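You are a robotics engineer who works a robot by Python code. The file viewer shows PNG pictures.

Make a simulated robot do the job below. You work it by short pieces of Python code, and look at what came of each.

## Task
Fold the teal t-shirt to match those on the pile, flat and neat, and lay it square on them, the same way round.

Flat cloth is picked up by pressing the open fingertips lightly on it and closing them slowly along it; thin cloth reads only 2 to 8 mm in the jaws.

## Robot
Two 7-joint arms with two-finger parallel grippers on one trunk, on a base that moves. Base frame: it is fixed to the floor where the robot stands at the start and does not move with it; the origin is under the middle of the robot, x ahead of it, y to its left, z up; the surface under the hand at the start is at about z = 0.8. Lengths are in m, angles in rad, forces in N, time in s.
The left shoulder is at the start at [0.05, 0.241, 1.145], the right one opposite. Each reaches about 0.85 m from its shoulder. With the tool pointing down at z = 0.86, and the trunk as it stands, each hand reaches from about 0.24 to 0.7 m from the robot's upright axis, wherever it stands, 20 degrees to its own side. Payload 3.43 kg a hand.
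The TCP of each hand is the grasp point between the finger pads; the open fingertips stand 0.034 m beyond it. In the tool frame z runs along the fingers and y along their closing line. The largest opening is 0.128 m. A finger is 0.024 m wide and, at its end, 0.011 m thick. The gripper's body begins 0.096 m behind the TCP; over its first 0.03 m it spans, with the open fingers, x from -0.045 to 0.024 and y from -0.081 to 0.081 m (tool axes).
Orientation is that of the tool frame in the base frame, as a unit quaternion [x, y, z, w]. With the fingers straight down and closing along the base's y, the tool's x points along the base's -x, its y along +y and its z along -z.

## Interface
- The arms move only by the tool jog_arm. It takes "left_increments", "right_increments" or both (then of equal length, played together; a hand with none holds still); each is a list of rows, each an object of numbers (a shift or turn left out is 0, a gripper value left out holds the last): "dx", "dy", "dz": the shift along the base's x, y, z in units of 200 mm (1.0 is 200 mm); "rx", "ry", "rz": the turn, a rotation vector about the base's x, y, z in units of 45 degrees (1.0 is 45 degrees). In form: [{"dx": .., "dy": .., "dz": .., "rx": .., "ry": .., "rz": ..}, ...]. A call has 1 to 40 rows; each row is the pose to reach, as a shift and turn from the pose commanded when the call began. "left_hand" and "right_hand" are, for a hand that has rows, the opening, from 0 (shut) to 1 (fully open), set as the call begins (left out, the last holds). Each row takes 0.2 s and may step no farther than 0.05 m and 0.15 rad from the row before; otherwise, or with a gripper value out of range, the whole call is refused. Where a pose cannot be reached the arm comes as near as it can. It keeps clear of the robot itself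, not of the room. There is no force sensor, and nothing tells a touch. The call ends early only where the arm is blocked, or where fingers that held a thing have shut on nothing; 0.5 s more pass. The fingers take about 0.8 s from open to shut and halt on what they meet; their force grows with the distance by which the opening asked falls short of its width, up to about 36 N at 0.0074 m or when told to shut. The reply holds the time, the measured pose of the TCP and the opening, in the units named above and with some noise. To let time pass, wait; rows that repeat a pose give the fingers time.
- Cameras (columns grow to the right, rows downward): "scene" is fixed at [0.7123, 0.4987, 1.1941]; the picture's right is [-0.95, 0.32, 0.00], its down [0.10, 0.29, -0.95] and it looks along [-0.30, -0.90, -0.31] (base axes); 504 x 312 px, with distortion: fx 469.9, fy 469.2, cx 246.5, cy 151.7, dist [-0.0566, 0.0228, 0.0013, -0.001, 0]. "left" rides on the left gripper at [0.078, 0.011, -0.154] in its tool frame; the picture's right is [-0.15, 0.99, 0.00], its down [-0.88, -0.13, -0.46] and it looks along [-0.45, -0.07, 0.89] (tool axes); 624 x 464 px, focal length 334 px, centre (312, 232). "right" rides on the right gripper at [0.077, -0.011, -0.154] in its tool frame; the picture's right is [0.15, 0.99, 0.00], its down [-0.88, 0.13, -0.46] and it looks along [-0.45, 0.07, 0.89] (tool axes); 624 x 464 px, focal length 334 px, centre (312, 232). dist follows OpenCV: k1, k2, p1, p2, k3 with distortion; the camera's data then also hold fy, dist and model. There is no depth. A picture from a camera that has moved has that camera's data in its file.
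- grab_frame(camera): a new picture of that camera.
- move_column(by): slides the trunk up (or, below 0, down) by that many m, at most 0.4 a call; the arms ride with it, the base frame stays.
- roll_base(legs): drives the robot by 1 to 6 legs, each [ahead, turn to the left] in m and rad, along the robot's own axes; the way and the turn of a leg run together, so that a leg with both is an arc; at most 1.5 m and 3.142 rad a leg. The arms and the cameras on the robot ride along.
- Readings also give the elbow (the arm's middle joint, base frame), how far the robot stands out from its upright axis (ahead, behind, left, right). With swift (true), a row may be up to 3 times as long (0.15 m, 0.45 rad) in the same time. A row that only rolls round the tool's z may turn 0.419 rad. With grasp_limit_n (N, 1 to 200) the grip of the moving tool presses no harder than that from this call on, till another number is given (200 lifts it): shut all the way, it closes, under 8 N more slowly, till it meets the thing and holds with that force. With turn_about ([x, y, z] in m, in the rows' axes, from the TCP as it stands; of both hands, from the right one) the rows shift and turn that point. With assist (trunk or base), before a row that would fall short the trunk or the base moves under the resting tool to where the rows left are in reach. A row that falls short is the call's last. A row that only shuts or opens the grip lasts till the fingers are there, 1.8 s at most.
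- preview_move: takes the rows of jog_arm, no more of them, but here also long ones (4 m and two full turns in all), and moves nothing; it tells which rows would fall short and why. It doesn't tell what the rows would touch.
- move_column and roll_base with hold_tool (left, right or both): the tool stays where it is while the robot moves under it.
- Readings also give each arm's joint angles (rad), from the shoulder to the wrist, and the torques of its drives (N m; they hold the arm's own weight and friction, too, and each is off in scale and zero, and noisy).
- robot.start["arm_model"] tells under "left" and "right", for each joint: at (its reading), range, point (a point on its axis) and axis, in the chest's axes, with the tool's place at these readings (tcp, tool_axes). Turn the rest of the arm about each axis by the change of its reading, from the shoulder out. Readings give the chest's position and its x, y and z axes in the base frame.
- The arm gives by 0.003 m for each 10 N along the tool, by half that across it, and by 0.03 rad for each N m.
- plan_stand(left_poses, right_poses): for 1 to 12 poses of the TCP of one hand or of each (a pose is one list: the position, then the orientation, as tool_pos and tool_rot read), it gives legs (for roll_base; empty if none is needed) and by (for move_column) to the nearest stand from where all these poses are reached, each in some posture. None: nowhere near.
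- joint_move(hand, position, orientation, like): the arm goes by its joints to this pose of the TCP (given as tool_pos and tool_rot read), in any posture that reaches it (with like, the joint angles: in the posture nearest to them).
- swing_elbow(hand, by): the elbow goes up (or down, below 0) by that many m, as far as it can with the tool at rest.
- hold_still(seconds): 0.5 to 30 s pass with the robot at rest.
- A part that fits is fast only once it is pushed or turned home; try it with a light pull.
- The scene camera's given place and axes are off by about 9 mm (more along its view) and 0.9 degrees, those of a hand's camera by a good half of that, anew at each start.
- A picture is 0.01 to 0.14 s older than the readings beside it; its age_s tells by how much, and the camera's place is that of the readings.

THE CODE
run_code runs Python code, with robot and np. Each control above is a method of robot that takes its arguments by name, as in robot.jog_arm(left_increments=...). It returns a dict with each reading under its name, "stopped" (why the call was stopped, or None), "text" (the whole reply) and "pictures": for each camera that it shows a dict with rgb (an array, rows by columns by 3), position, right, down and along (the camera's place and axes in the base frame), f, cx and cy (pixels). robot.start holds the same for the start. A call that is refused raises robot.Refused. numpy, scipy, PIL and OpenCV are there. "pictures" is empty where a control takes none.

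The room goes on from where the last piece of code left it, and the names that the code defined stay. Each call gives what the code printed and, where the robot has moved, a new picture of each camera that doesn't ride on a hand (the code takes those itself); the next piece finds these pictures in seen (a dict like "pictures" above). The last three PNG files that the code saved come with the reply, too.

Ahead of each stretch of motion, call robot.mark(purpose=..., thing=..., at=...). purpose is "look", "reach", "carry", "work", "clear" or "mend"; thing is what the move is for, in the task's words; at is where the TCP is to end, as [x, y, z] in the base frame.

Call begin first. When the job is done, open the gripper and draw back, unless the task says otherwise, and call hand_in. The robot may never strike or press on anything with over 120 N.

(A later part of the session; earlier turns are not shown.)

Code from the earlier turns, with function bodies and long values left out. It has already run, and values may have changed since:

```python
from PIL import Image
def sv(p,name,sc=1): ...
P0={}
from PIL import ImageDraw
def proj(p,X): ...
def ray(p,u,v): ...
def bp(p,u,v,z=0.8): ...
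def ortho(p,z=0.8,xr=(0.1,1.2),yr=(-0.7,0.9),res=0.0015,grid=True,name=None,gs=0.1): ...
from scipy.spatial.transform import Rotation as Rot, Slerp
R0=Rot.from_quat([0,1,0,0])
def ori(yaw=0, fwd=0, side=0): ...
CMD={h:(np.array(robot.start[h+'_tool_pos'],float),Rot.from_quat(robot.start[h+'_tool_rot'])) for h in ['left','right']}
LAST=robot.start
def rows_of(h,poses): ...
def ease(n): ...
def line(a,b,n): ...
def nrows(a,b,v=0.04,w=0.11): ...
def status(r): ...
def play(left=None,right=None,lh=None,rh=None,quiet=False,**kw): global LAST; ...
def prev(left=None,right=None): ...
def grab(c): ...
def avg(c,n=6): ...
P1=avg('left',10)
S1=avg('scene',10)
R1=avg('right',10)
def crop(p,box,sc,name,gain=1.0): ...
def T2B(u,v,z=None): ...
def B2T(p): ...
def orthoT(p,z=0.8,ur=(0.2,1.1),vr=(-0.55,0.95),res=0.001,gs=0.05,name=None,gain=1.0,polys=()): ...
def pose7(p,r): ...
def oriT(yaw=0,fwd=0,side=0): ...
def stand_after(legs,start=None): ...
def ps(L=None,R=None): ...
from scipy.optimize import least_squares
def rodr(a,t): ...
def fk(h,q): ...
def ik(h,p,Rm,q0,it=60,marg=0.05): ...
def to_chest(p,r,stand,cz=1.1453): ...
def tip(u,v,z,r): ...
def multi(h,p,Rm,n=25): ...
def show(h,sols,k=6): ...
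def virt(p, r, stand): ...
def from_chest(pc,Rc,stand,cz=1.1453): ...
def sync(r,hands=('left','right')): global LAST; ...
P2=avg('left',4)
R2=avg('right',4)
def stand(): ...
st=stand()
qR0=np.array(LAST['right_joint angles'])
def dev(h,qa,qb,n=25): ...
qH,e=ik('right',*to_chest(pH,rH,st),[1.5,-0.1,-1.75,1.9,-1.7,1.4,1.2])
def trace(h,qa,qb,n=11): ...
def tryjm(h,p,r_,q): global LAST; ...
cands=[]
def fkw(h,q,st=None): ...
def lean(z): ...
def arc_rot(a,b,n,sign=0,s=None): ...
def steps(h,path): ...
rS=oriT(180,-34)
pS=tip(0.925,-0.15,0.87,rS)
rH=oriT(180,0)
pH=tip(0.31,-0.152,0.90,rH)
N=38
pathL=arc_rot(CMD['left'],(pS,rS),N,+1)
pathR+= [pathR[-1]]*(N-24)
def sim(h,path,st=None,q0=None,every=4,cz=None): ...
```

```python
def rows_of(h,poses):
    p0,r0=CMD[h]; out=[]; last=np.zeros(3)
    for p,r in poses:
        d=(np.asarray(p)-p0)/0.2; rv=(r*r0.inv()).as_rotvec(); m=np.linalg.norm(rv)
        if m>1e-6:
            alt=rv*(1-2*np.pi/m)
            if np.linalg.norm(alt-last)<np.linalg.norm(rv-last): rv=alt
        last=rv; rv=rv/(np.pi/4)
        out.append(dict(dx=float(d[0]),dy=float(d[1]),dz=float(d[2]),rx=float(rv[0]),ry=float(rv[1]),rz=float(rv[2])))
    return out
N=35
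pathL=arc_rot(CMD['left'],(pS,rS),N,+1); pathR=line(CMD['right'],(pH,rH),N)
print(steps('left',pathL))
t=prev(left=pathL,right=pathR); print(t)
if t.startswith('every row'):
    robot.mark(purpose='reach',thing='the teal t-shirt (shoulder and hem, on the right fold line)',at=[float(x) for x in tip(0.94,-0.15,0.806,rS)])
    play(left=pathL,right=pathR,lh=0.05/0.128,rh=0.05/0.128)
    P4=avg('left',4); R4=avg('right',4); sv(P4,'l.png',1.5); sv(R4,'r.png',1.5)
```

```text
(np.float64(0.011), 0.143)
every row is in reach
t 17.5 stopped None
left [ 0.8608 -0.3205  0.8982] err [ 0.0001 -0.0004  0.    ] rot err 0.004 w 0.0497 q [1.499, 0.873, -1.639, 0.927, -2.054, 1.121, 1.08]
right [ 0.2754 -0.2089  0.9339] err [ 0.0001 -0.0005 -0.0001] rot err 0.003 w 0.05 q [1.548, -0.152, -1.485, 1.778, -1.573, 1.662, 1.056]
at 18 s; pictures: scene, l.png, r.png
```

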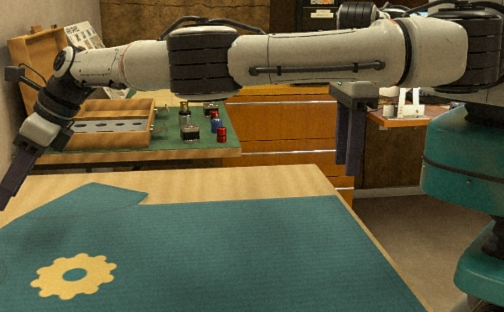

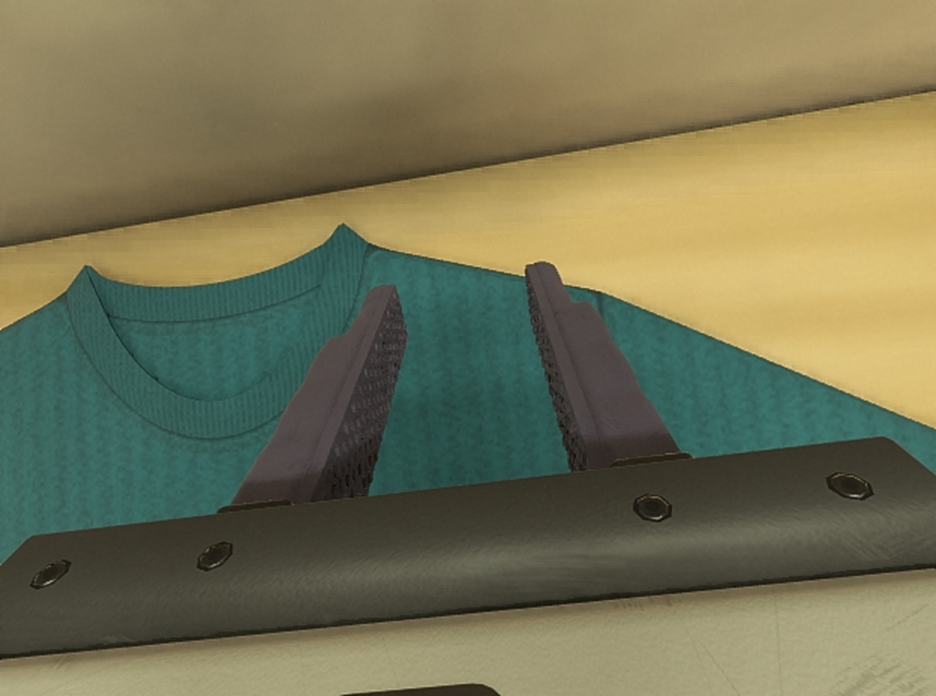

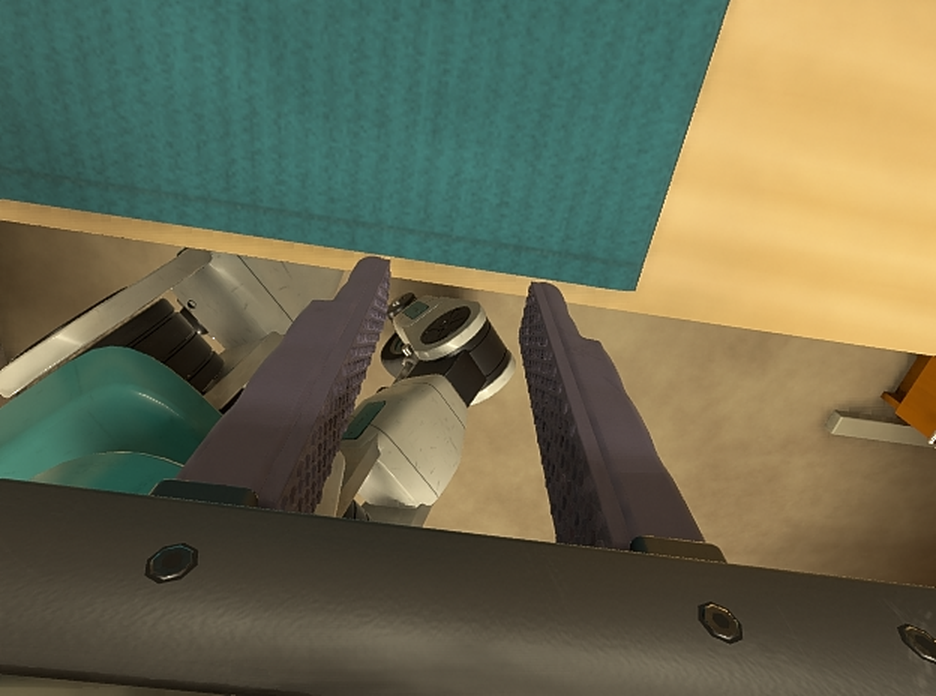

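```python
VIEWS={'P0':('left',P0['left']),'P1':('left',P1),'P2':('left',P2),'P4':('left',P4),'R1':('right',R1),'R2':('right',R2),'R4':('right',R4),'S1':('scene',S1)}
PT={'CR':(0.996,-0.082),'CL':(0.994,0.072),'AR':(0.708,-0.26),'ST':(0.822,-0.392),'SL':(0.69,-0.31),'HR':(0.285,-0.263),'HL':(0.287,0.251),'G':(0.782,-0.008),'LT':(0.822,0.372),'AL':(0.706,0.243)}
VIS={'P0':['AR','AL'],'P1':['CR','G','LT'],'P2':['CR','CL','AR','ST','SL'],'P4':['CR','CL'],'R1':['AR','SL','HR','HL'],'R2':['HR','AR'],'R4':['HR'],'S1':['AR','ST','SL','HR','G']}
tiles=[]; keys=[]; W=16; SC=6
for v in VIS:
    for k in VIS[v]:
        p=VIEWS[v][1]; uv,_=proj(p,T2B(*PT[k],0.8)); c=np.round(uv).astype(int)
        im=Image.fromarray(p['rgb']).crop((c[0]-W,c[1]-W,c[0]+W,c[1]+W)).resize((2*W*SC,2*W*SC),Image.BICUBIC)
        D=ImageDraw.Draw(im); D.text((2,2),'%d %s %s'%(len(keys),v,k),fill=(255,0,0)); tiles.append(im); keys.append((v,k,c-W))
M=Image.new('RGB',(200*6,200*4))
for i,t in enumerate(tiles): M.paste(t,(200*(i%6),200*(i//6)))
M.save('t.png')
```

```text
at 18 s; pictures: t.png
```

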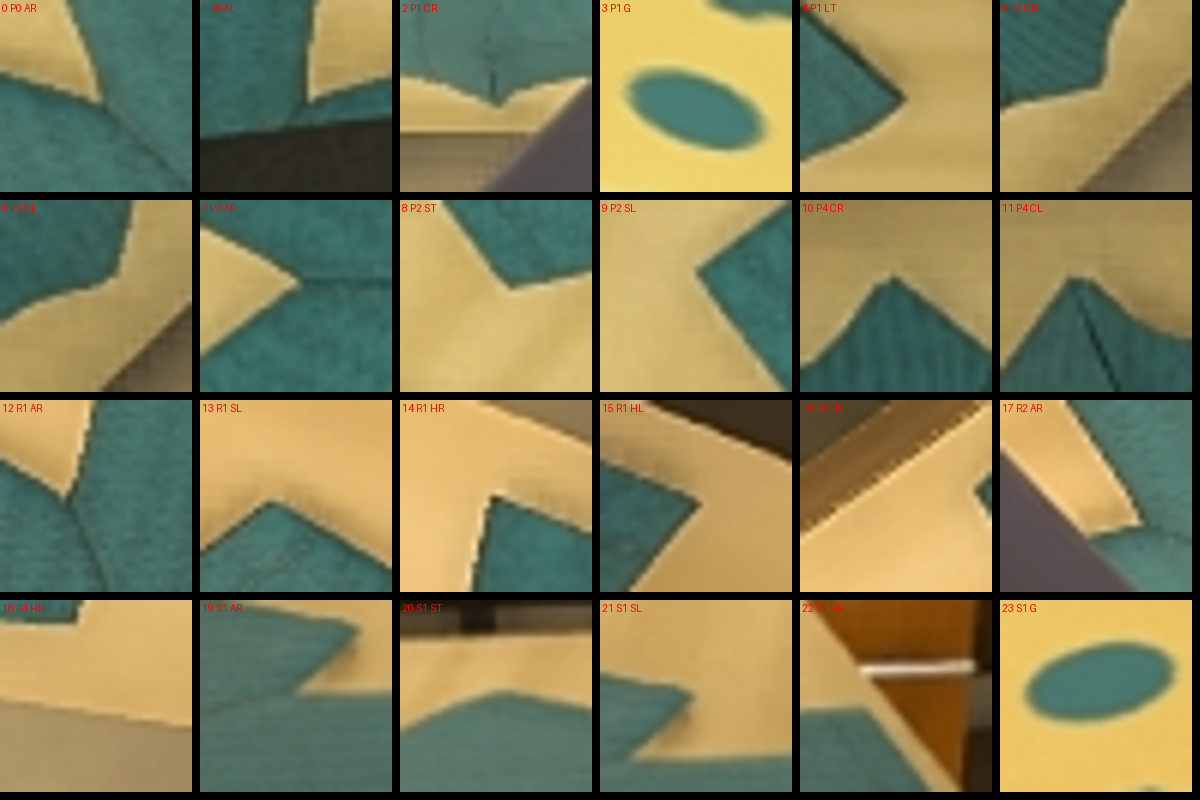

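```python
picks=[(105,105),(107,103),(99,107),(96,109),(108,98),(103,87),(118,77),(102,83),(111,90),(95,71),(93,74),(78,73),(67,102),(72,100),(91,93),(102,103),(173,89),(144,124),(77,25),(96,95),(103,89),(96,95),(66,107),(100,82)]
OBS=[(v,k,o+np.array(pk)/SC-0.5) for (v,k,o),pk in zip(keys,picks)]
CAL={c:np.zeros(6) for c in ['left','right','scene']}
def corr(p,c,x=None):
    x=CAL[c] if x is None else x
    B=np.stack([p['right'],p['down'],p['along']],1); B2=B@Rot.from_rotvec(x[3:]).as_matrix()
    q=dict(p); q['position']=p['position']+B@x[:3]; q['right'],q['down'],q['along']=B2.T; return q
names=list(PT); cams=['left','right','scene']
def resid(x):
    z=x[18]; out=[]
    for v,k,uv in OBS:
        c,p=VIEWS[v]; i=names.index(k); j=cams.index(c)
        X=T2B(x[19+2*i],x[20+2*i],z+(0.004 if k=='SL' else 0))
        out+=list((proj(corr(p,c,x[6*j:6*j+6]),X)[0]-uv)/0.7)
    for j,c in enumerate(cams):
        s=1 if c=='scene' else 0.55
        out+=list(x[6*j:6*j+3]/(0.006*s))+list(x[6*j+3:6*j+6]/(0.010*s))
    out.append((z-0.8)/0.01)
    return np.array(out)
x0=np.r_[np.zeros(18),0.8,np.array([PT[k] for k in names]).ravel()]
sol=least_squares(resid,x0,x_scale=0.01); x=sol.x
sd=np.sqrt(np.diag(np.linalg.inv(sol.jac.T@sol.jac)))
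for j,c in enumerate(cams): CAL[c]=x[6*j:6*j+6]; print(c,np.round(CAL[c],4))
print('z',x[18],sd[18]); 
for i,k in enumerate(names): print(k,np.round(x[19+2*i:21+2*i],4),np.round(sd[19+2*i:21+2*i],4))
print(np.round(sol.fun[:2*len(OBS)].reshape(-1,2)*0.7,1).tolist())
```

```text
left [ 0.001   0.0037 -0.0014 -0.0028 -0.0056  0.0055]
right [ 0.0043  0.0057  0.01   -0.0012  0.0006 -0.0095]
scene [ 0.0021 -0.006  -0.007   0.0017  0.0021 -0.0045]
z 0.80971994775091 0.0027122702529949185
CR [ 0.9922 -0.0836] [0.0018 0.0012]
CL [0.9919 0.0692] [0.0018 0.0018]
AR [ 0.7061 -0.2559] [0.0011 0.0008]
ST [ 0.8188 -0.3876] [0.0017 0.0018]
SL [ 0.6851 -0.3011] [0.0012 0.0011]
HR [ 0.2929 -0.2555] [0.0005 0.0005]
HL [0.2923 0.2417] [0.0011 0.0015]
G [ 0.7785 -0.007 ] [0.002  0.0017]
LT [0.8184 0.3723] [0.0029 0.0016]
AL [0.7064 0.2409] [0.0018 0.0015]
[[-0.1, 0.2], [-0.0, 0.0], [0.1, -0.1], [0.1, -0.3], [-0.0, 0.0], [0.3, -0.5], [-0.1, 0.3], [0.4, -0.0], [-0.8, 0.0], [0.0, 0.3], [0.4, -0.1], [-0.3, 0.1], [0.3, -0.4], [0.3, 0.6], [-0.0, 0.2], [0.0, 0.0], [-0.0, 0.1], [-0.3, -0.4], [0.1, 0.1], [-0.1, -0.4], [-0.8, 0.9], [0.8, -0.4], [0.4, 0.1], [-0.1, -0.1]]
at 18 s; pictures: none, as the robot has not moved
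```

```python
def tile(lst,name,W=24,SC=6,gain=1.5,cols=4):
    s=2*W*SC; M=Image.new('RGB',((s+4)*cols,(s+4)*((len(lst)+cols-1)//cols))); org=[]
    for i,(p,uv,marks) in enumerate(lst):
        c=np.round(uv).astype(int)-W; org.append(c)
        im=Image.fromarray(np.clip(p['rgb']*float(gain),0,255).astype(np.uint8)).crop((c[0],c[1],c[0]+2*W,c[1]+2*W)).resize((s,s),Image.BICUBIC)
        D=ImageDraw.Draw(im); D.text((2,2),str(i),fill=(255,0,0))
        for m in marks:
            a=(np.array(m)+0.5-c)*SC; D.ellipse([a[0]-2,a[1]-2,a[0]+2,a[1]+2],fill=(255,0,0))
        M.paste(im,((s+4)*(i%cols),(s+4)*(i//cols)))
    M.save(name); return org
lst=[]
for p,c,tp,tr,w in [(P0['left'],'left',robot.start['left_tool_pos'],Rot.from_quat(robot.start['left_tool_rot']),0.128),(P4,'left',LAST['left_tool_pos'],Rot.from_quat(LAST['left_tool_rot']),0.0497),(R1,'right',robot.start['right_tool_pos'],Rot.from_quat(robot.start['right_tool_rot']),0.128),(R4,'right',LAST['right_tool_pos'],Rot.from_quat(LAST['right_tool_rot']),0.05)]:
    for s in (-1,1):
        X=np.array(tp)+tr.apply([[0.012,s*w/2,0.034],[-0.012,s*w/2,0.034],[0.012,s*(w/2+0.011),0.034]])
        uv=proj(corr(p,c),X)[0]; lst.append((p,uv[:2].mean(0),uv))
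tile(lst,'t.png',W=28,SC=5,gain=1.8)
crop(P0['left'],(540,220,624,290),10,'c1.png',1.6); crop(P1,(235,160,319,230),10,'c2.png',1.6)
```

```text
at 18 s; pictures: t.png, c1.png, c2.png
```

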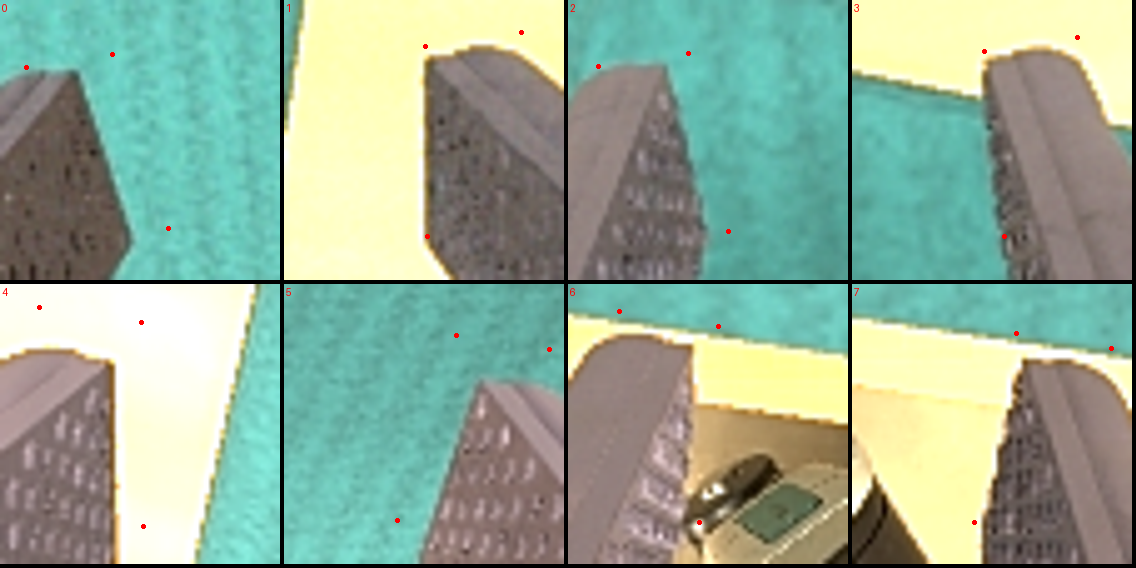

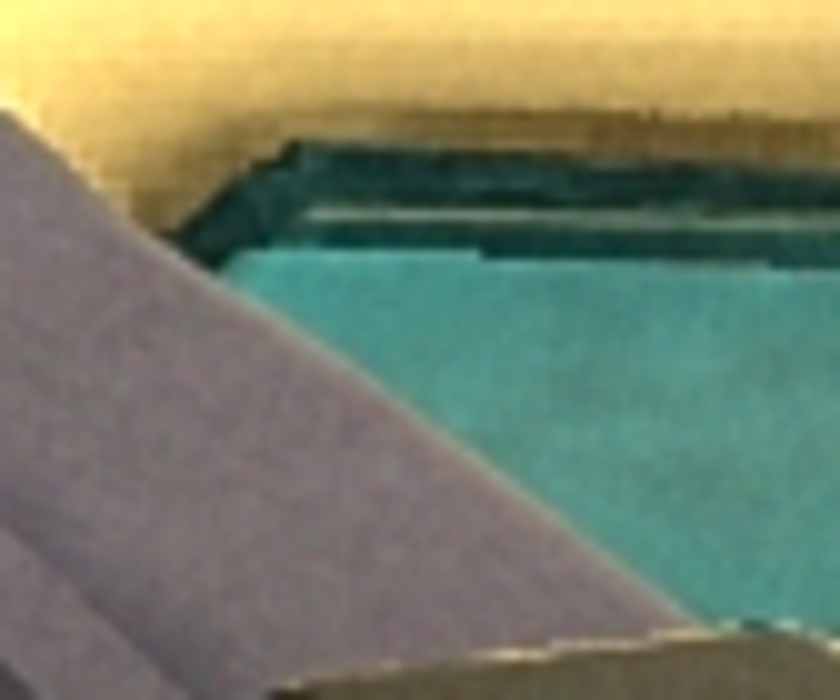

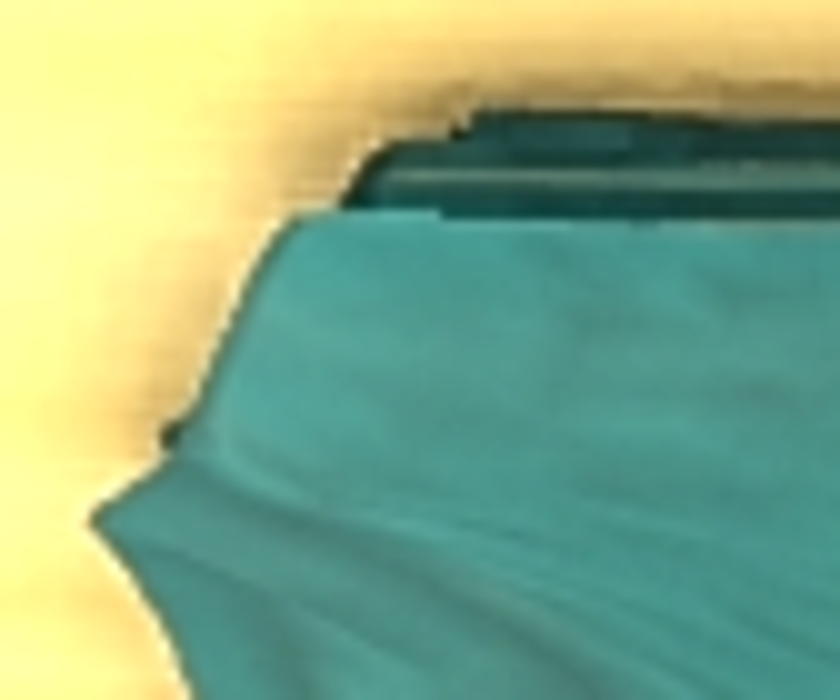

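```python
org=tile(lst,'/tmp/t_.png',W=28,SC=5,gain=1.8)
fp={0:[(78,71),(133,240)],1:[(142,58),(142,240)],2:[(98,64),(139,235)],3:[(130,60)],4:[(113,79)],5:[(196,96)],6:[(124,62)],7:[(172,76)]}
FV=[(P0['left'],'left',robot.start['left_tool_pos'],Rot.from_quat(robot.start['left_tool_rot']),0.128),(P4,'left',LAST['left_tool_pos'],Rot.from_quat(LAST['left_tool_rot']),0.0497),(R1,'right',robot.start['right_tool_pos'],Rot.from_quat(robot.start['right_tool_rot']),0.128),(R4,'right',LAST['right_tool_pos'],Rot.from_quat(LAST['right_tool_rot']),0.05)]
def resid2(x):
    out=list(resid(x[:-3])); a,b,cy=x[-3:]
    for i in fp:
        p,c,tp,tr,w=FV[i//2]; s=(-1,1)[i%2]; j=cams.index(c)
        for m,pk in enumerate(fp[i]):
            X=np.array(tp)+tr.apply([a*(1-2*m),s*(w/2+cy),b])
            out+=list((proj(corr(p,c,x[6*j:6*j+6]),X)[0]-(org[i]+np.array(pk)/5-0.5))/0.7)
    out+=[(a-0.012)/0.001,(b-0.034)/0.001,cy/0.001]
    return np.array(out)
sol=least_squares(resid2,np.r_[x,0.012,0.034,0],x_scale=0.01); x2=sol.x
sd=np.sqrt(np.diag(np.linalg.inv(sol.jac.T@sol.jac)))
for j,c in enumerate(cams): CAL[c]=x2[6*j:6*j+6]; print(c,np.round(CAL[c],4))
print('z',x2[18],sd[18],'finger',x2[-3:],'cost',sol.cost)
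for i,k in enumerate(names): print(k,np.round(x2[19+2*i:21+2*i],4))
def tri(obs):
    A=np.zeros((3,3)); b=np.zeros(3)
    for p,uv in obs:
        d=ray(p,*uv); M=np.eye(3)-np.outer(d,d); A+=M; b+=M@p['position']
    X=np.linalg.solve(A,b); return B2T(X),[np.round(proj(p,X)[0]-uv,1) for p,uv in obs]
print(tri([(corr(P0['left'],'left'),np.array([587.5,244.5])),(corr(P1,'left'),np.array([278.5,180.7]))]))
```

```text
left [ 0.003   0.0033  0.0021  0.0009 -0.0068  0.0046]
right [ 0.0051  0.0013  0.0149 -0.0052 -0.0017 -0.0093]
scene [ 0.0015 -0.0042 -0.0083 -0.002   0.0017 -0.0041]
z 0.8034412967096957 0.0016262850821990513 finger [0.01139768 0.03339535 0.00089954] cost 48.40881206816589
CR [ 0.9952 -0.0839]
CL [0.995  0.0705]
AR [ 0.7079 -0.2567]
ST [ 0.8211 -0.3886]
SL [ 0.6868 -0.3021]
HR [ 0.2932 -0.2557]
HL [0.2929 0.2416]
G [ 0.7812 -0.0084]
LT [0.8206 0.3733]
AL [0.7075 0.2429]
(array([0.56258712, 0.47788958, 0.84090816]), [array([-0.1, -0.2]), array([0. , 0.1])])
at 18 s; pictures: t_.png
```

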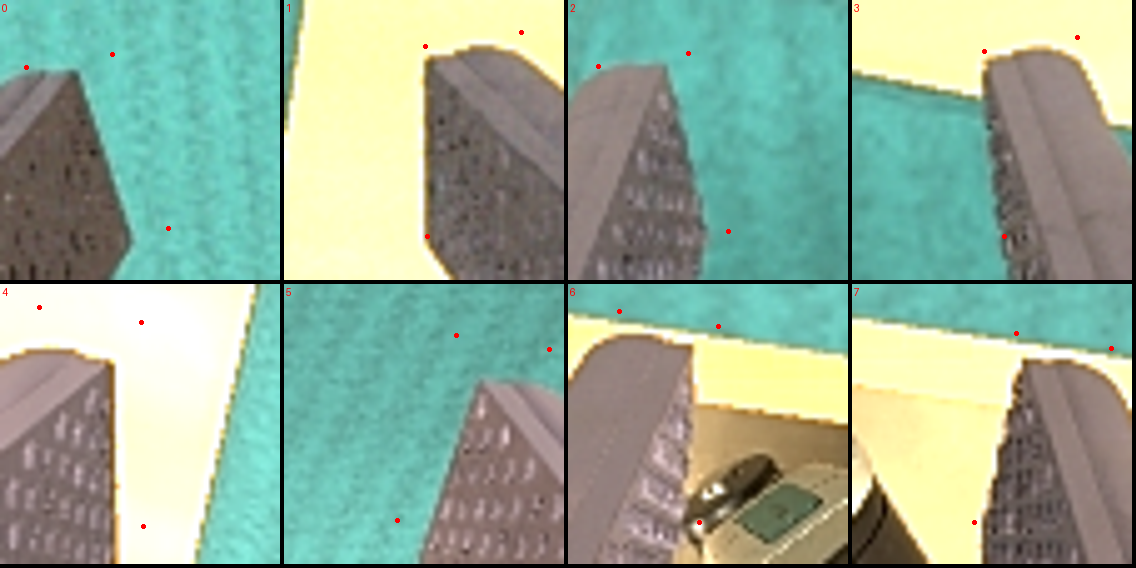

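```python
orthoT(corr(P1,'left'),z=0.841,name='a.png',ur=(0.5,0.92),vr=(0.38,0.84),res=0.0005,gs=0.02,gain=1.4)
orthoT(corr(P4,'left'),z=0.803,name='b.png',ur=(0.82,1.04),vr=(-0.32,0.12),res=0.0004,gs=0.02,gain=1.4)
orthoT(corr(R4,'right'),z=0.803,name='c.png',ur=(0.24,0.44),vr=(-0.32,0.1),res=0.0004,gs=0.02,gain=1.2)
```

```text
at 18 s; pictures: a.png, b.png, c.png
```

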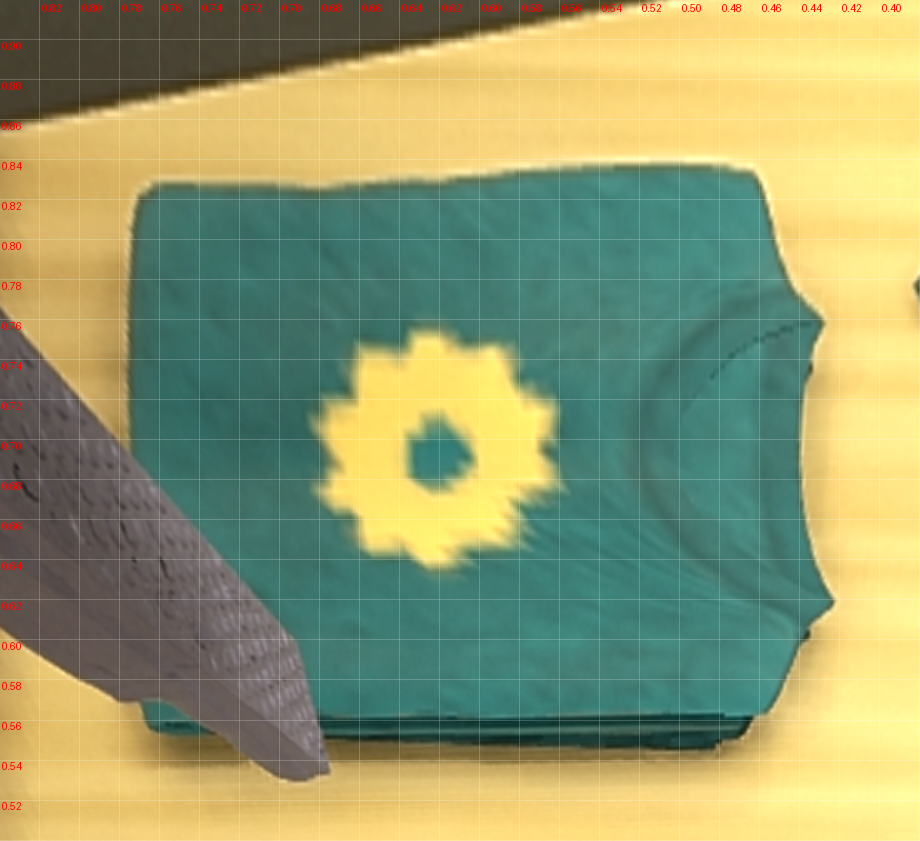

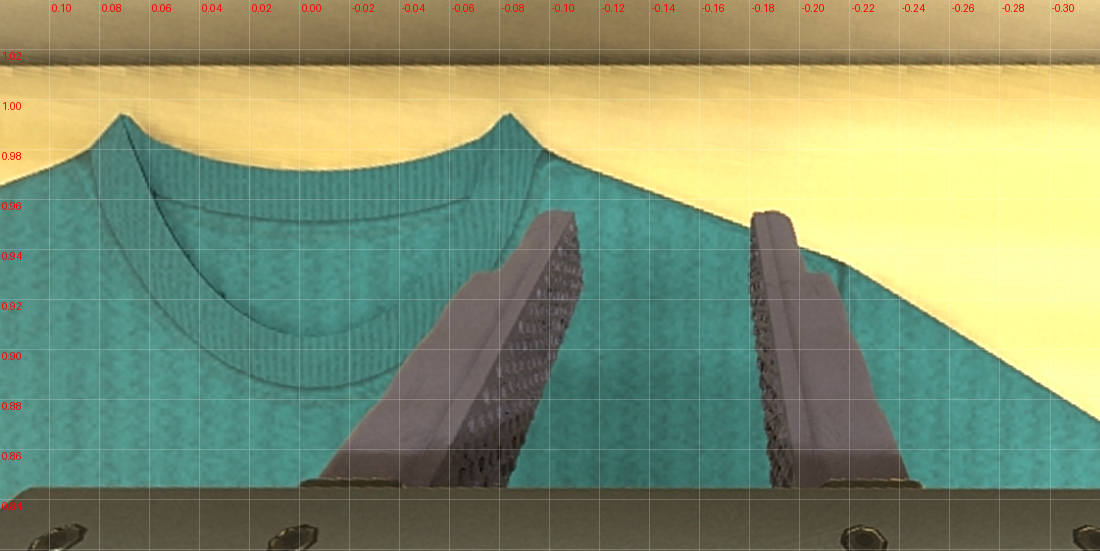

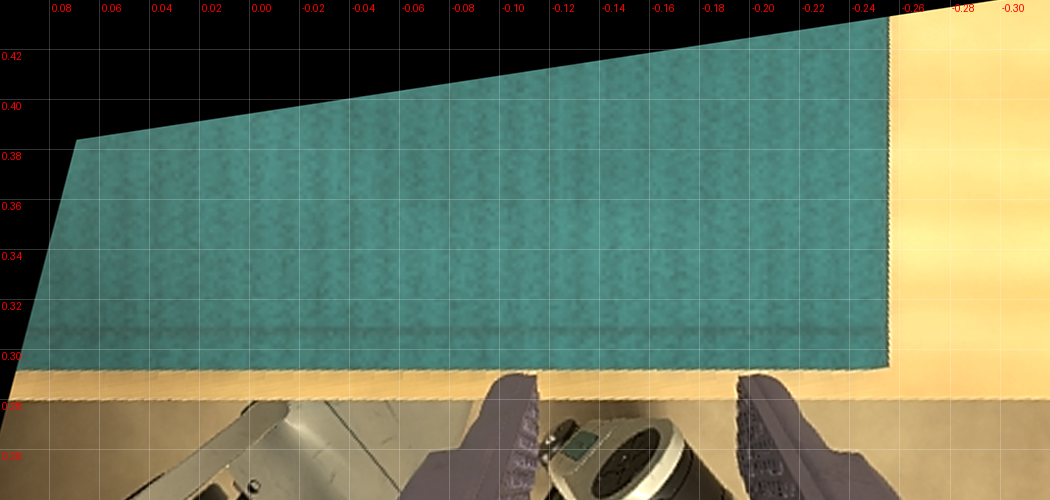

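```python
def low(u,v,z,r,w=0.0):
    # TCP such that the lowest fingertip corner is at height z and the tips' centre is over (u,v)
    X=r.apply([1,0,0]); Y=r.apply([0,1,0])
    return tip(u,v,z+0.0114*abs(X[2])+(w/2+0.008 if w else 0)*abs(Y[2]),r)
def force(h,r,r0):
    q=np.array(r[h+'_joint angles']); x,R,pts,axs=fk(h,q); J=np.cross(axs,x+0.034*R[:,2]-pts)
    dt=np.array(r[h+'_joint torques'])-np.array(r0[h+'_joint torques'])
    F=-np.linalg.lstsq(J,dt,rcond=None)[0]
    return np.round(B2T(np.array(r['chest axes']).T@F),1)
VF=-0.1445
a=(low(0.947,VF,0.809,rS),rS); b=(low(0.309,VF,0.809,rH),rH)
r0=play(left=line(CMD['left'],a,6),right=line(CMD['right'],b,6))
a=(low(0.947,VF,0.801,rS),rS); b=(low(0.309,VF,0.801,rH),rH)
r1=play(left=line(CMD['left'],a,3),right=line(CMD['right'],b,3))
for h in ['left','right']: print(h,force(h,r1,r0),r0[h+'_joint torques'],r1[h+'_joint torques'])
P5=avg('left',2); R5=avg('right',2); sv(P5,'l.png',1.5); sv(R5,'r.png',1.5)
```

```text
t 19.1 stopped None
left [ 0.8829 -0.32    0.8436] err [-0.0005 -0.0011  0.    ] rot err 0.006 w 0.0497 q [1.384, 0.771, -1.621, 0.681, -2.012, 0.97, 0.986]
right [ 0.2756 -0.2008  0.8427] err [-0.0002  0.     -0.0003] rot err 0.005 w 0.05 q [1.412, -0.166, -1.681, 1.756, -1.738, 1.518, 1.059]
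t 20.0 stopped None
left [ 0.8831 -0.3189  0.8372] err [-0.0003  0.      0.0016] rot err 0.003 w 0.0497 q [1.37, 0.763, -1.621, 0.665, -2.012, 0.956, 0.986]
right [ 0.2753 -0.2004  0.8369] err [-0.0005  0.0004  0.0019] rot err 0.002 w 0.05 q [1.403, -0.166, -1.695, 1.752, -1.751, 1.508, 1.059]
left [-1.5  0.6  4. ] [13.95, 1.3, 3.15, -0.79, -0.26, -0.43, 0.06] [11.86, 1.1, 2.84, -0.76, 0.09, -0.42, 0.12]
right [-0.2 -1.3  5.6] [9.86, -1.03, 8.7, 0.54, 0.02, -0.02, -0.03] [8.74, -1.77, 6.92, 0.4, 0.09, -0.15, -0.06]
at 20 s; pictures: scene, l.png, r.png
```

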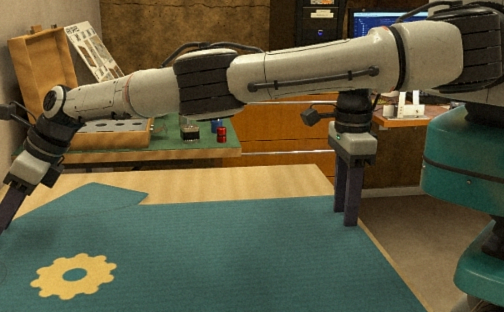

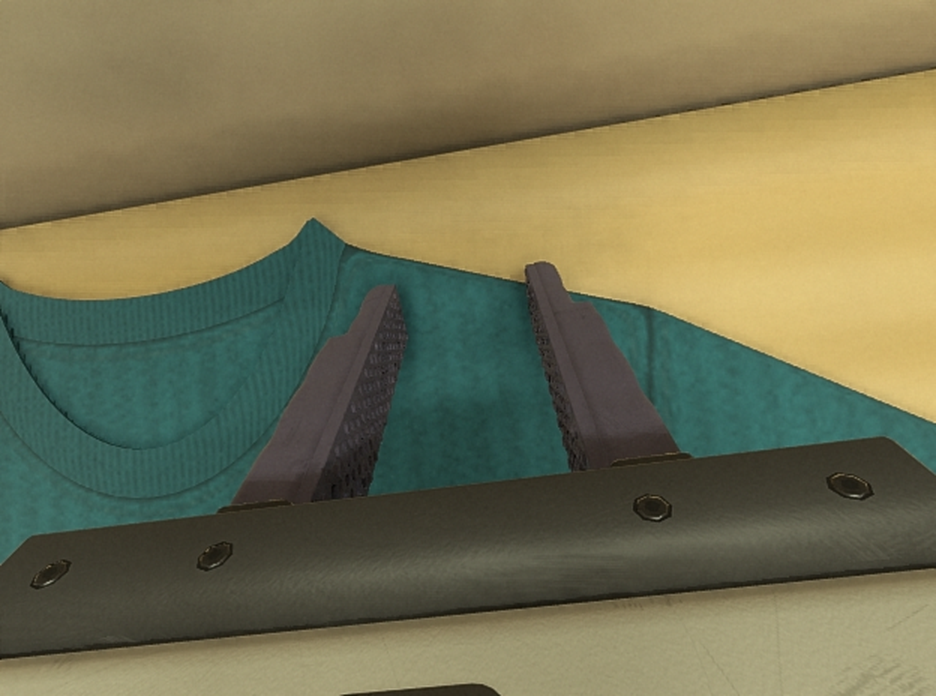

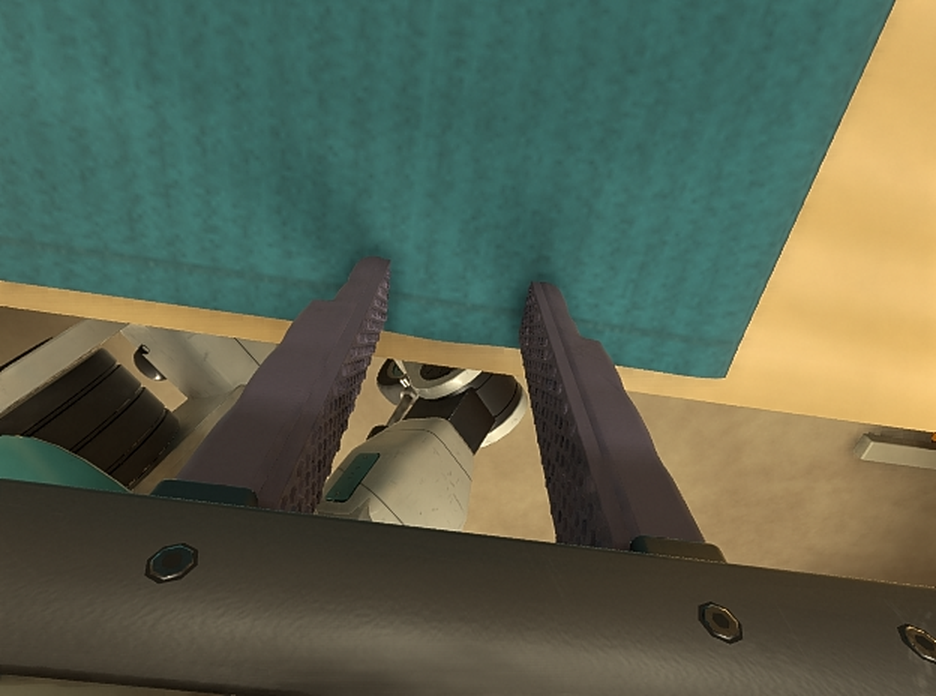

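```python
r2=play(left=[CMD['left']],right=[CMD['right']],lh=0,rh=0,grasp_limit_n=7.5)
P5=avg('left',2); R5=avg('right',2); sv(P5,'l.png',1.5); sv(R5,'r.png',1.5)
```

```text
t 24.3 stopped None
left [ 0.8811 -0.3235  0.8374] err [-0.0023 -0.0046  0.0018] rot err 0.015 w 0.0049 q [1.37, 0.766, -1.618, 0.677, -2.012, 0.946, 0.995]
right [ 0.2763 -0.2008  0.8369] err [0.0005 0.     0.0019] rot err 0.007 w 0.0051 q [1.401, -0.164, -1.693, 1.751, -1.751, 1.504, 1.056]
at 24 s; pictures: scene, l.png, r.png
```

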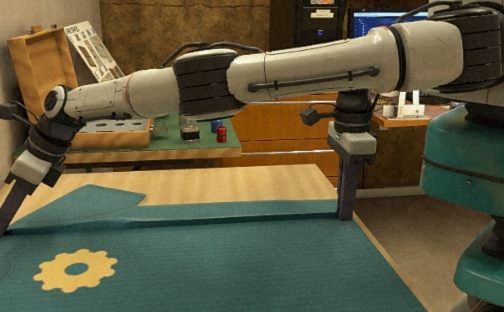

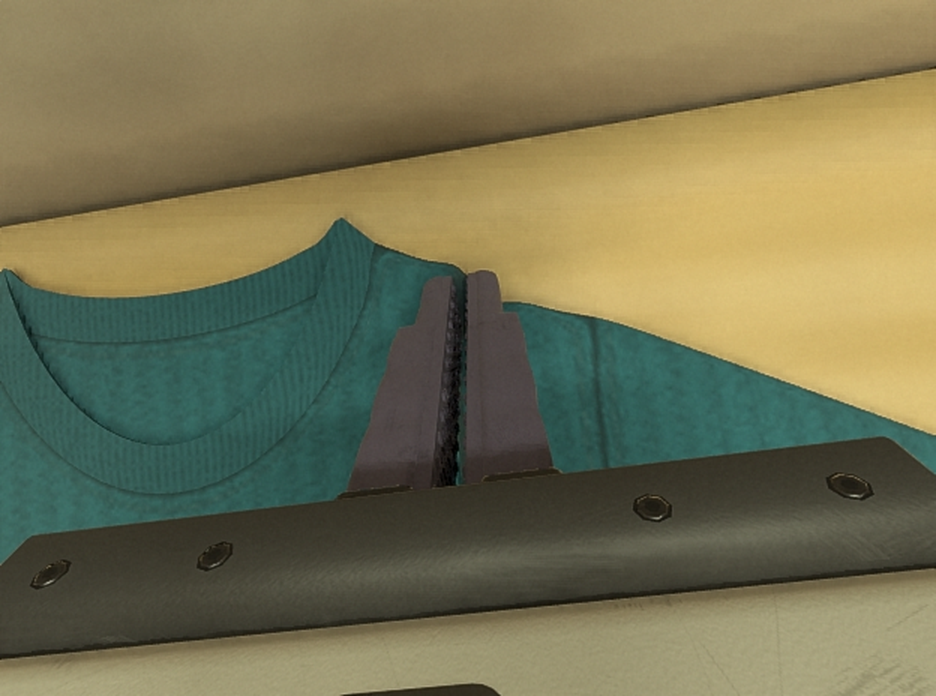

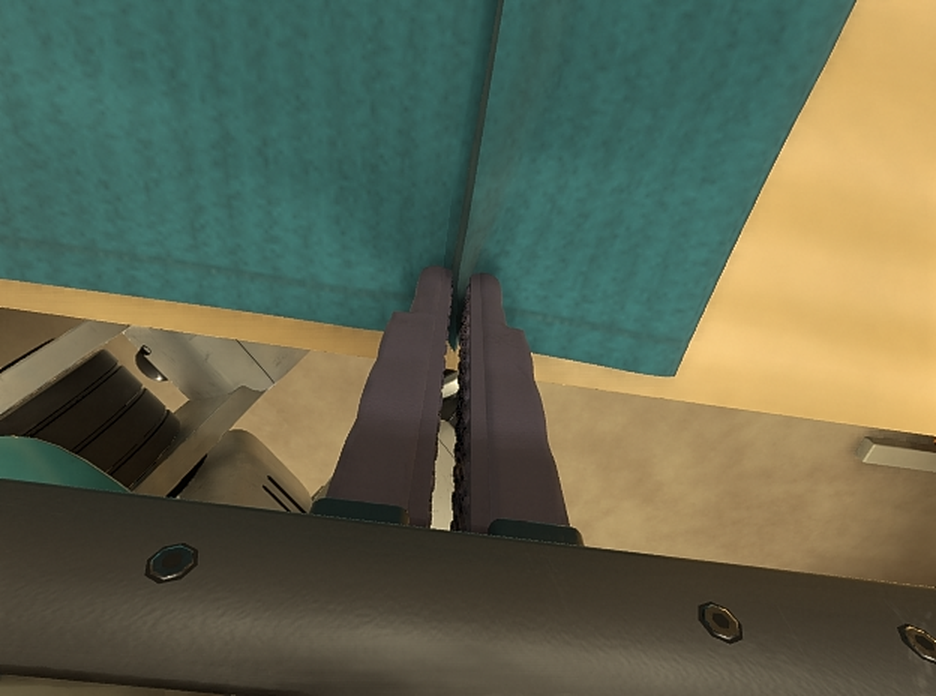

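```python
orthoT(corr(P5,'left'),z=0.803,name='b.png',ur=(0.82,1.04),vr=(-0.32,0.12),res=0.0004,gs=0.02,gain=1.4)
orthoT(corr(R5,'right'),z=0.803,name='c.png',ur=(0.24,0.44),vr=(-0.32,0.1),res=0.0004,gs=0.02,gain=1.2)
PZ=0.024
def pinch(h,meas=False):
    p,r_=(np.array(LAST[h+'_tool_pos']),Rot.from_quat(LAST[h+'_tool_rot'])) if meas else CMD[h]
    return B2T(p+r_.apply([0,0,PZ]))
print(pinch('left'),pinch('right'),pinch('left',1),pinch('right',1))
D0=np.linalg.norm(pinch('left',1)-pinch('right',1)); print(D0)
def oline(phi,rho,tau):
    return Rot.from_euler('z',phi-11+180,degrees=True)*Rot.from_euler('x',rho,degrees=True)*Rot.from_euler('y',tau,degrees=True)*R0
print((oline(0,0,34)*rS.inv()).magnitude())
def pair(cu,cv,z,phi,rho,tl,tr,D):
    d=np.array([np.cos(np.radians(phi)),np.sin(np.radians(phi))])*D/2
    rl,rr=oline(phi,rho,tl),oline(phi,rho,tr)
    return (T2B(cu+d[0],cv+d[1],z)-rl.apply([0,0,PZ]),rl),(T2B(cu-d[0],cv-d[1],z)-rr.apply([0,0,PZ]),rr)
from scipy.interpolate import PchipInterpolator
def spline(keys,n,ts=None):
    keys=np.array(keys,float); ts=np.linspace(0,1,len(keys)) if ts is None else np.array(ts)
    return PchipInterpolator(ts,keys)(ease(n))
def pairs(K):
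    a=[pair(*k) for k in K]; return [x[0] for x in a],[x[1] for x in a]
c0=(pinch('left')+pinch('right'))/2
K1=spline([[c0[0],c0[1],0.813,0,0,34,0,D0],[0.60,-0.155,0.96,3,8,27,0,D0],[0.53,-0.22,1.17,14,30,12,0,D0],[0.46,-0.29,1.35,27,55,0,0,D0]],24)
L1,R1p=pairs(K1); print(steps('left',L1),steps('right',R1p)); print(prev(left=L1,right=R1p))
ql=sim('left',L1,every=6); qr=sim('right',R1p,every=6)
print('--- lay-down from the turned stand')
st2=(0.054,-0.019,0)
K2=spline([[0.55,0.05,1.35,80,55,0,0,D0],[0.85,-0.02,1.33,90,80,0,0,D0],[0.60,-0.02,1.07,90,55,0,0,D0],[0.32,-0.02,0.82,90,20,0,0,D0]],30)
L2,R2p=pairs(K2); sim('left',L2,st2,ql,every=3); sim('right',R2p,st2,qr,every=3)
```

```text
[ 0.94140807 -0.1445      0.81566517] [ 0.309  -0.1445  0.811 ] [ 0.94012766 -0.14978311  0.81755261] [ 0.3095722  -0.14424228  0.81290048]
0.6305969678772779
0.0
(np.float64(0.037), 0.083) (np.float64(0.042), 0.077)
right hand would fall short: row 13, 14, 15, 16, 17, 18, 19, 20, 21, 22, 23, 24 (row 13: the arm would meet the robot's body; short by 0.02 m and 0.035 rad; another posture of the arm reaches the last pose; with assist the robot looks for a place from which the rows are in reach)
l 0 [ 1.38  0.77 -1.62  0.68 -2.01  0.97  0.99] e 0.000 elb [ 0.28  0.44 -0.05] wr [ 0.57  0.49 -0.11]
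l 6 [ 1.56  0.9  -1.56  0.87 -1.94  1.18  0.97] e 0.000 elb [ 0.26  0.47 -0.  ] wr [ 0.56  0.5  -0.  ]
l 12 [ 1.86  1.   -1.4   0.95 -1.75  1.53  1.03] e 0.000 elb [0.23 0.49 0.06] wr [0.5  0.53 0.18]
l 18 [ 2.09  1.07 -1.22  1.1  -1.6   1.67  1.35] e 0.000 elb [0.19 0.5  0.09] wr [0.39 0.52 0.31]
l 23 [ 2.18  1.11 -1.13  1.26 -1.57  1.63  1.57] e 0.000 elb [0.17 0.51 0.1 ] wr [0.33 0.49 0.35]
r 0 [ 1.42 -0.17 -1.68  1.76 -1.74  1.52  1.06] e 0.000 elb [ 0.35 -0.17 -0.05] wr [ 0.26  0.12 -0.07]
r 6 [ 1.6  -0.16 -1.5   1.84 -1.57  1.71  1.09] e 0.000 elb [ 0.35 -0.17  0.01] wr [0.24 0.11 0.03]
r 12 [ 2.07  0.02 -1.28  1.91 -1.23  1.96  0.88] e 0.000 elb [ 0.32 -0.23  0.15] wr [0.22 0.05 0.19]
r 18 [ 2.57  0.41 -1.42  1.89 -1.25  1.96  0.2 ] e 0.000 elb [ 0.2  -0.35  0.25] wr [ 0.19 -0.05  0.31]
r 23 [ 2.63  0.59 -1.41  1.86 -1.47  1.93 -0.17] e 0.000 elb [ 0.18 -0.4   0.24] wr [ 0.19 -0.12  0.35]
--- lay-down from the turned stand
l 0 [ 2.14  1.01 -1.18  1.41 -1.67  1.51  1.83] e 0.000 elb [0.2  0.49 0.1 ] wr [0.36 0.41 0.34]
l 3 [ 2.03  0.91 -1.22  1.33 -1.84  1.22  1.9 ] e 0.000 elb [0.23 0.47 0.1 ] wr [0.43 0.38 0.3 ]
l 6 [ 1.94  0.76 -1.27  1.19 -2.04  0.96  2.02] e 0.000 elb [0.27 0.44 0.09] wr [0.5  0.34 0.26]
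l 9 [ 1.88  0.65 -1.31  1.07 -2.19  0.82  2.12] e 0.000 elb [0.29 0.41 0.08] wr [0.54 0.32 0.23]
l 12 [ 1.84  0.76 -1.32  1.28 -2.24  0.88  2.24] e 0.000 elb [0.28 0.44 0.07] wr [0.52 0.31 0.2 ]
l 15 [ 1.75  1.06 -1.34  1.82 -2.23  1.08  2.44] e 0.000 elb [0.21 0.5  0.03] wr [0.42 0.31 0.14]
l 18 [ 1.66  1.33 -1.39  2.24 -2.18  1.19  2.58] e 0.000 elb [0.14 0.54 0.01] wr [0.33 0.31 0.07]
l 21 [ 1.57  1.51 -1.47  2.46 -2.14  1.21  2.63] e 0.004 elb [0.09 0.55 0.  ] wr [0.28 0.32 0.02]
l 22 [ 1.57  1.54 -1.52  2.46 -2.09  1.2   2.59] e 0.019 elb [0.08 0.55 0.  ] wr [0.28 0.32 0.01]
l 23 [ 1.59  1.57 -1.6   2.46 -2.05  1.18  2.55] e 0.031 elb [ 0.07  0.55 -0.  ] wr [ 0.27  0.33 -0.  ]
l 24 [ 1.65  1.6  -1.72  2.46 -2.03  1.17  2.52] e 0.041 elb [ 0.06  0.55 -0.  ] wr [ 0.27  0.34 -0.02]
l 25 [ 1.76  1.63 -1.91  2.46 -2.02  1.16  2.48] e 0.049 elb [ 0.05  0.55 -0.01] wr [ 0.27  0.34 -0.03]
l 26 [ 1.96  1.67 -2.18  2.46 -2.03  1.16  2.44] e 0.055 elb [ 0.04  0.55 -0.02] wr [ 0.26  0.35 -0.05]
l 27 [ 2.23  1.74 -2.5   2.46 -2.06  1.2   2.39] e 0.059 elb [ 0.03  0.55 -0.04] wr [ 0.25  0.35 -0.07]
l 28 [ 2.18  1.77 -2.52  2.46 -2.08  1.19  2.37] e 0.061 elb [ 0.02  0.55 -0.04] wr [ 0.25  0.35 -0.09]
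l 29 [ 2.11  1.78 -2.52  2.46 -2.11  1.17  2.37] e 0.062 elb [ 0.01  0.55 -0.04] wr [ 0.24  0.36 -0.1 ]
r 0 [ 2.5   0.83 -1.46  1.84 -1.67  1.76 -0.48] e 0.000 elb [ 0.18 -0.46  0.18] wr [ 0.26 -0.21  0.34]
r 3 [ 2.32  0.84 -1.54  1.69 -1.95  1.4  -0.64] e 0.000 elb [ 0.21 -0.46  0.15] wr [ 0.36 -0.25  0.3 ]
r 6 [ 2.13  0.77 -1.58  1.38 -2.09  1.   -0.78] e 0.000 elb [ 0.25 -0.44  0.13] wr [ 0.47 -0.29  0.26]
r 9 [ 2.02  0.67 -1.58  1.09 -2.08  0.74 -0.92] e 0.000 elb [ 0.28 -0.42  0.11] wr [ 0.54 -0.31  0.23]
r 12 [ 2.    0.77 -1.6   1.28 -2.14  0.78 -0.81] e 0.000 elb [ 0.26 -0.44  0.1 ] wr [ 0.52 -0.32  0.2 ]
r 15 [ 1.98  1.08 -1.64  1.82 -2.19  0.98 -0.62] e 0.000 elb [ 0.2  -0.5   0.06] wr [ 0.42 -0.32  0.14]
r 18 [ 1.94  1.34 -1.7   2.24 -2.16  1.13 -0.53] e 0.000 elb [ 0.14 -0.54  0.03] wr [ 0.33 -0.32  0.07]
r 21 [ 1.88  1.52 -1.78  2.46 -2.14  1.19 -0.51] e 0.004 elb [ 0.09 -0.55  0.01] wr [ 0.28 -0.32  0.02]
r 22 [ 1.88  1.55 -1.83  2.46 -2.09  1.19 -0.56] e 0.018 elb [ 0.08 -0.55  0.  ] wr [ 0.28 -0.33  0.01]
r 23 [ 1.92  1.58 -1.93  2.46 -2.05  1.18 -0.6 ] e 0.031 elb [ 0.07 -0.55 -0.  ] wr [ 0.27 -0.33 -0.  ]
r 24 [ 2.02  1.62 -2.09  2.46 -2.03  1.18 -0.64] e 0.040 elb [ 0.06 -0.55 -0.01] wr [ 0.27 -0.34 -0.02]
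r 25 [ 2.19  1.66 -2.32  2.46 -2.03  1.19 -0.69] e 0.048 elb [ 0.05 -0.55 -0.02] wr [ 0.26 -0.34 -0.03]
r 26 [ 2.33  1.73 -2.52  2.46 -2.04  1.22 -0.75] e 0.054 elb [ 0.03 -0.55 -0.04] wr [ 0.26 -0.35 -0.05]
r 27 [ 2.26  1.76 -2.52  2.46 -2.06  1.21 -0.77] e 0.058 elb [ 0.02 -0.55 -0.04] wr [ 0.25 -0.35 -0.07]
r 28 [ 2.19  1.79 -2.52  2.46 -2.08  1.2  -0.79] e 0.060 elb [ 0.01 -0.55 -0.05] wr [ 0.24 -0.36 -0.08]
r 29 [ 2.12  1.8  -2.52  2.46 -2.11  1.18 -0.8 ] e 0.061 elb [ 0.01 -0.55 -0.04] wr [ 0.24 -0.36 -0.1 ]
at 24 s; pictures: scene, b.png, c.png
```

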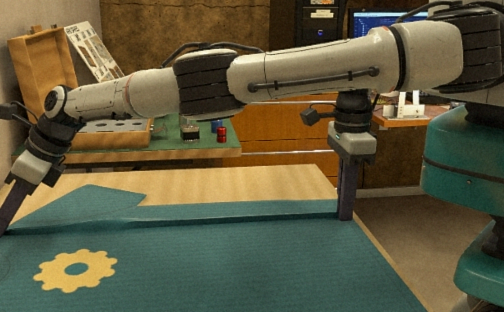

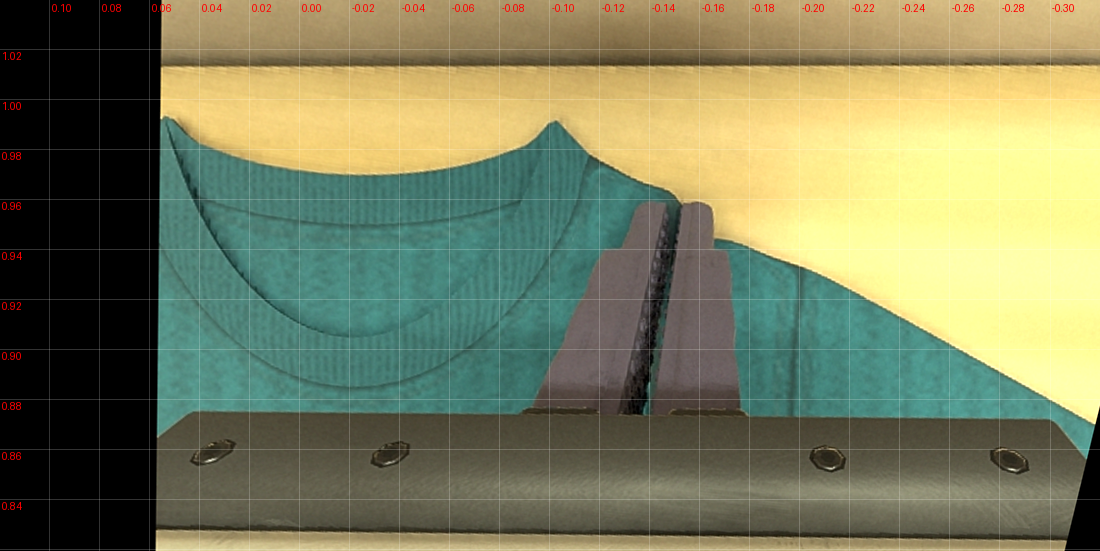

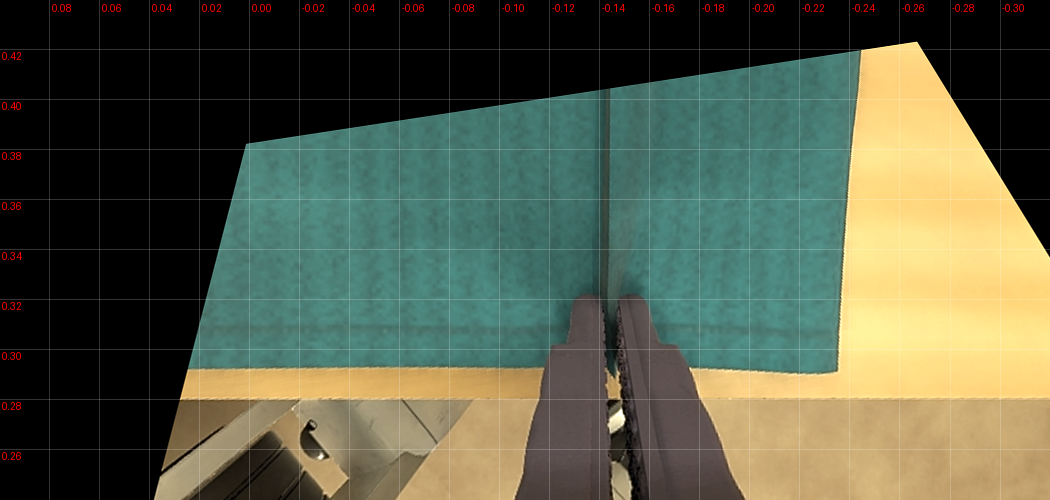

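```python
K1=spline([[c0[0],c0[1],0.813,0,0,34,0,D0],[0.613,-0.19,0.96,7,5,27,0,D0],[0.558,-0.28,1.13,18,24,13,0,D0],[0.475,-0.345,1.275,29,45,0,0,D0]],24)
L1,R1p=pairs(K1); print(steps('left',L1),steps('right',R1p)); t=prev(left=L1,right=R1p); print(t)
if t.startswith('every'):
    robot.mark(purpose='work',thing='the teal t-shirt: lift it by the fold line to turn it face down',at=[float(x) for x in L1[-1][0]])
    r=play(left=L1[:9],right=R1p[:9],lh=0,rh=0,grasp_limit_n=200)
    print(np.linalg.norm(pinch('left',1)-pinch('right',1)))
    sv(avg('left',2),'l.png',1.5); sv(avg('right',2),'r.png',1.5)
```

```text
(np.float64(0.03), 0.076) (np.float64(0.037), 0.069)
every row is in reach
t 25.8 stopped stopped in row 6 (left hand): the held thing left the tool; the commanded pose is now the measured one
left [ 0.8784 -0.3196  0.9061] err [ 0.0101  0.0036 -0.0812] rot err 0.129 w 0.0 q [1.501, 0.801, -1.588, 0.73, -1.986, 1.131, 0.979]
right [ 0.267  -0.2351  0.9099] err [ 0.0173  0.0481 -0.0799] rot err 0.101 w 0.0041 q [1.536, -0.086, -1.552, 1.806, -1.613, 1.625, 0.963]
time: 25.8
left_tool_pos: [0.8784, -0.3196, 0.9061]
left_tool_rot: [0.96, -0.064, 0.269, 0.031]
left_width: 0.0
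left_joint angles: [1.501, 0.801, -1.588, 0.73, -1.986, 1.131, 0.979]
left_joint torques: [14.5, -0.49, 3.77, -0.9, -0.16, -0.36, -0.03]
left_elbow: [0.578, -0.057, 1.131]
right_tool_pos: [0.267, -0.2351, 0.9099]
right_tool_rot: [0.997, -0.07, -0.003, 0.013]
right_width: 0.0041
right_joint angles: [1.536, -0.086, -1.552, 1.806, -1.613, 1.625, 0.963]
right_joint torques: [10.73, -0.26, 8.3, -0.29, 0.34, 0.26, -0.11]
right_elbow: [0.05, -0.435, 1.137]
left joints allow a turn about the tool's z of: [4.014, -2.094]
right joints allow a turn about the tool's z of: [2.094, -3.84]
trunk travel left (down, up): [-0.319, 0.082]
robot x, y, heading: [0.0468, -0.0282, -1.071]
stands out: [0.69, 0.28, 0.62, 0.3]
chest position: [0.049, -0.0289, 1.1479]
chest axes: [[0.4811, -0.8767, 0.0], [0.8767, 0.4811, -0.0001], [0.0, 0.0, 1.0]]
stopped in row 6 (left hand): the held thing left the tool; the commanded pose is now the measured one
0.6298189476853522
at 26 s; pictures: scene, l.png, r.png
```

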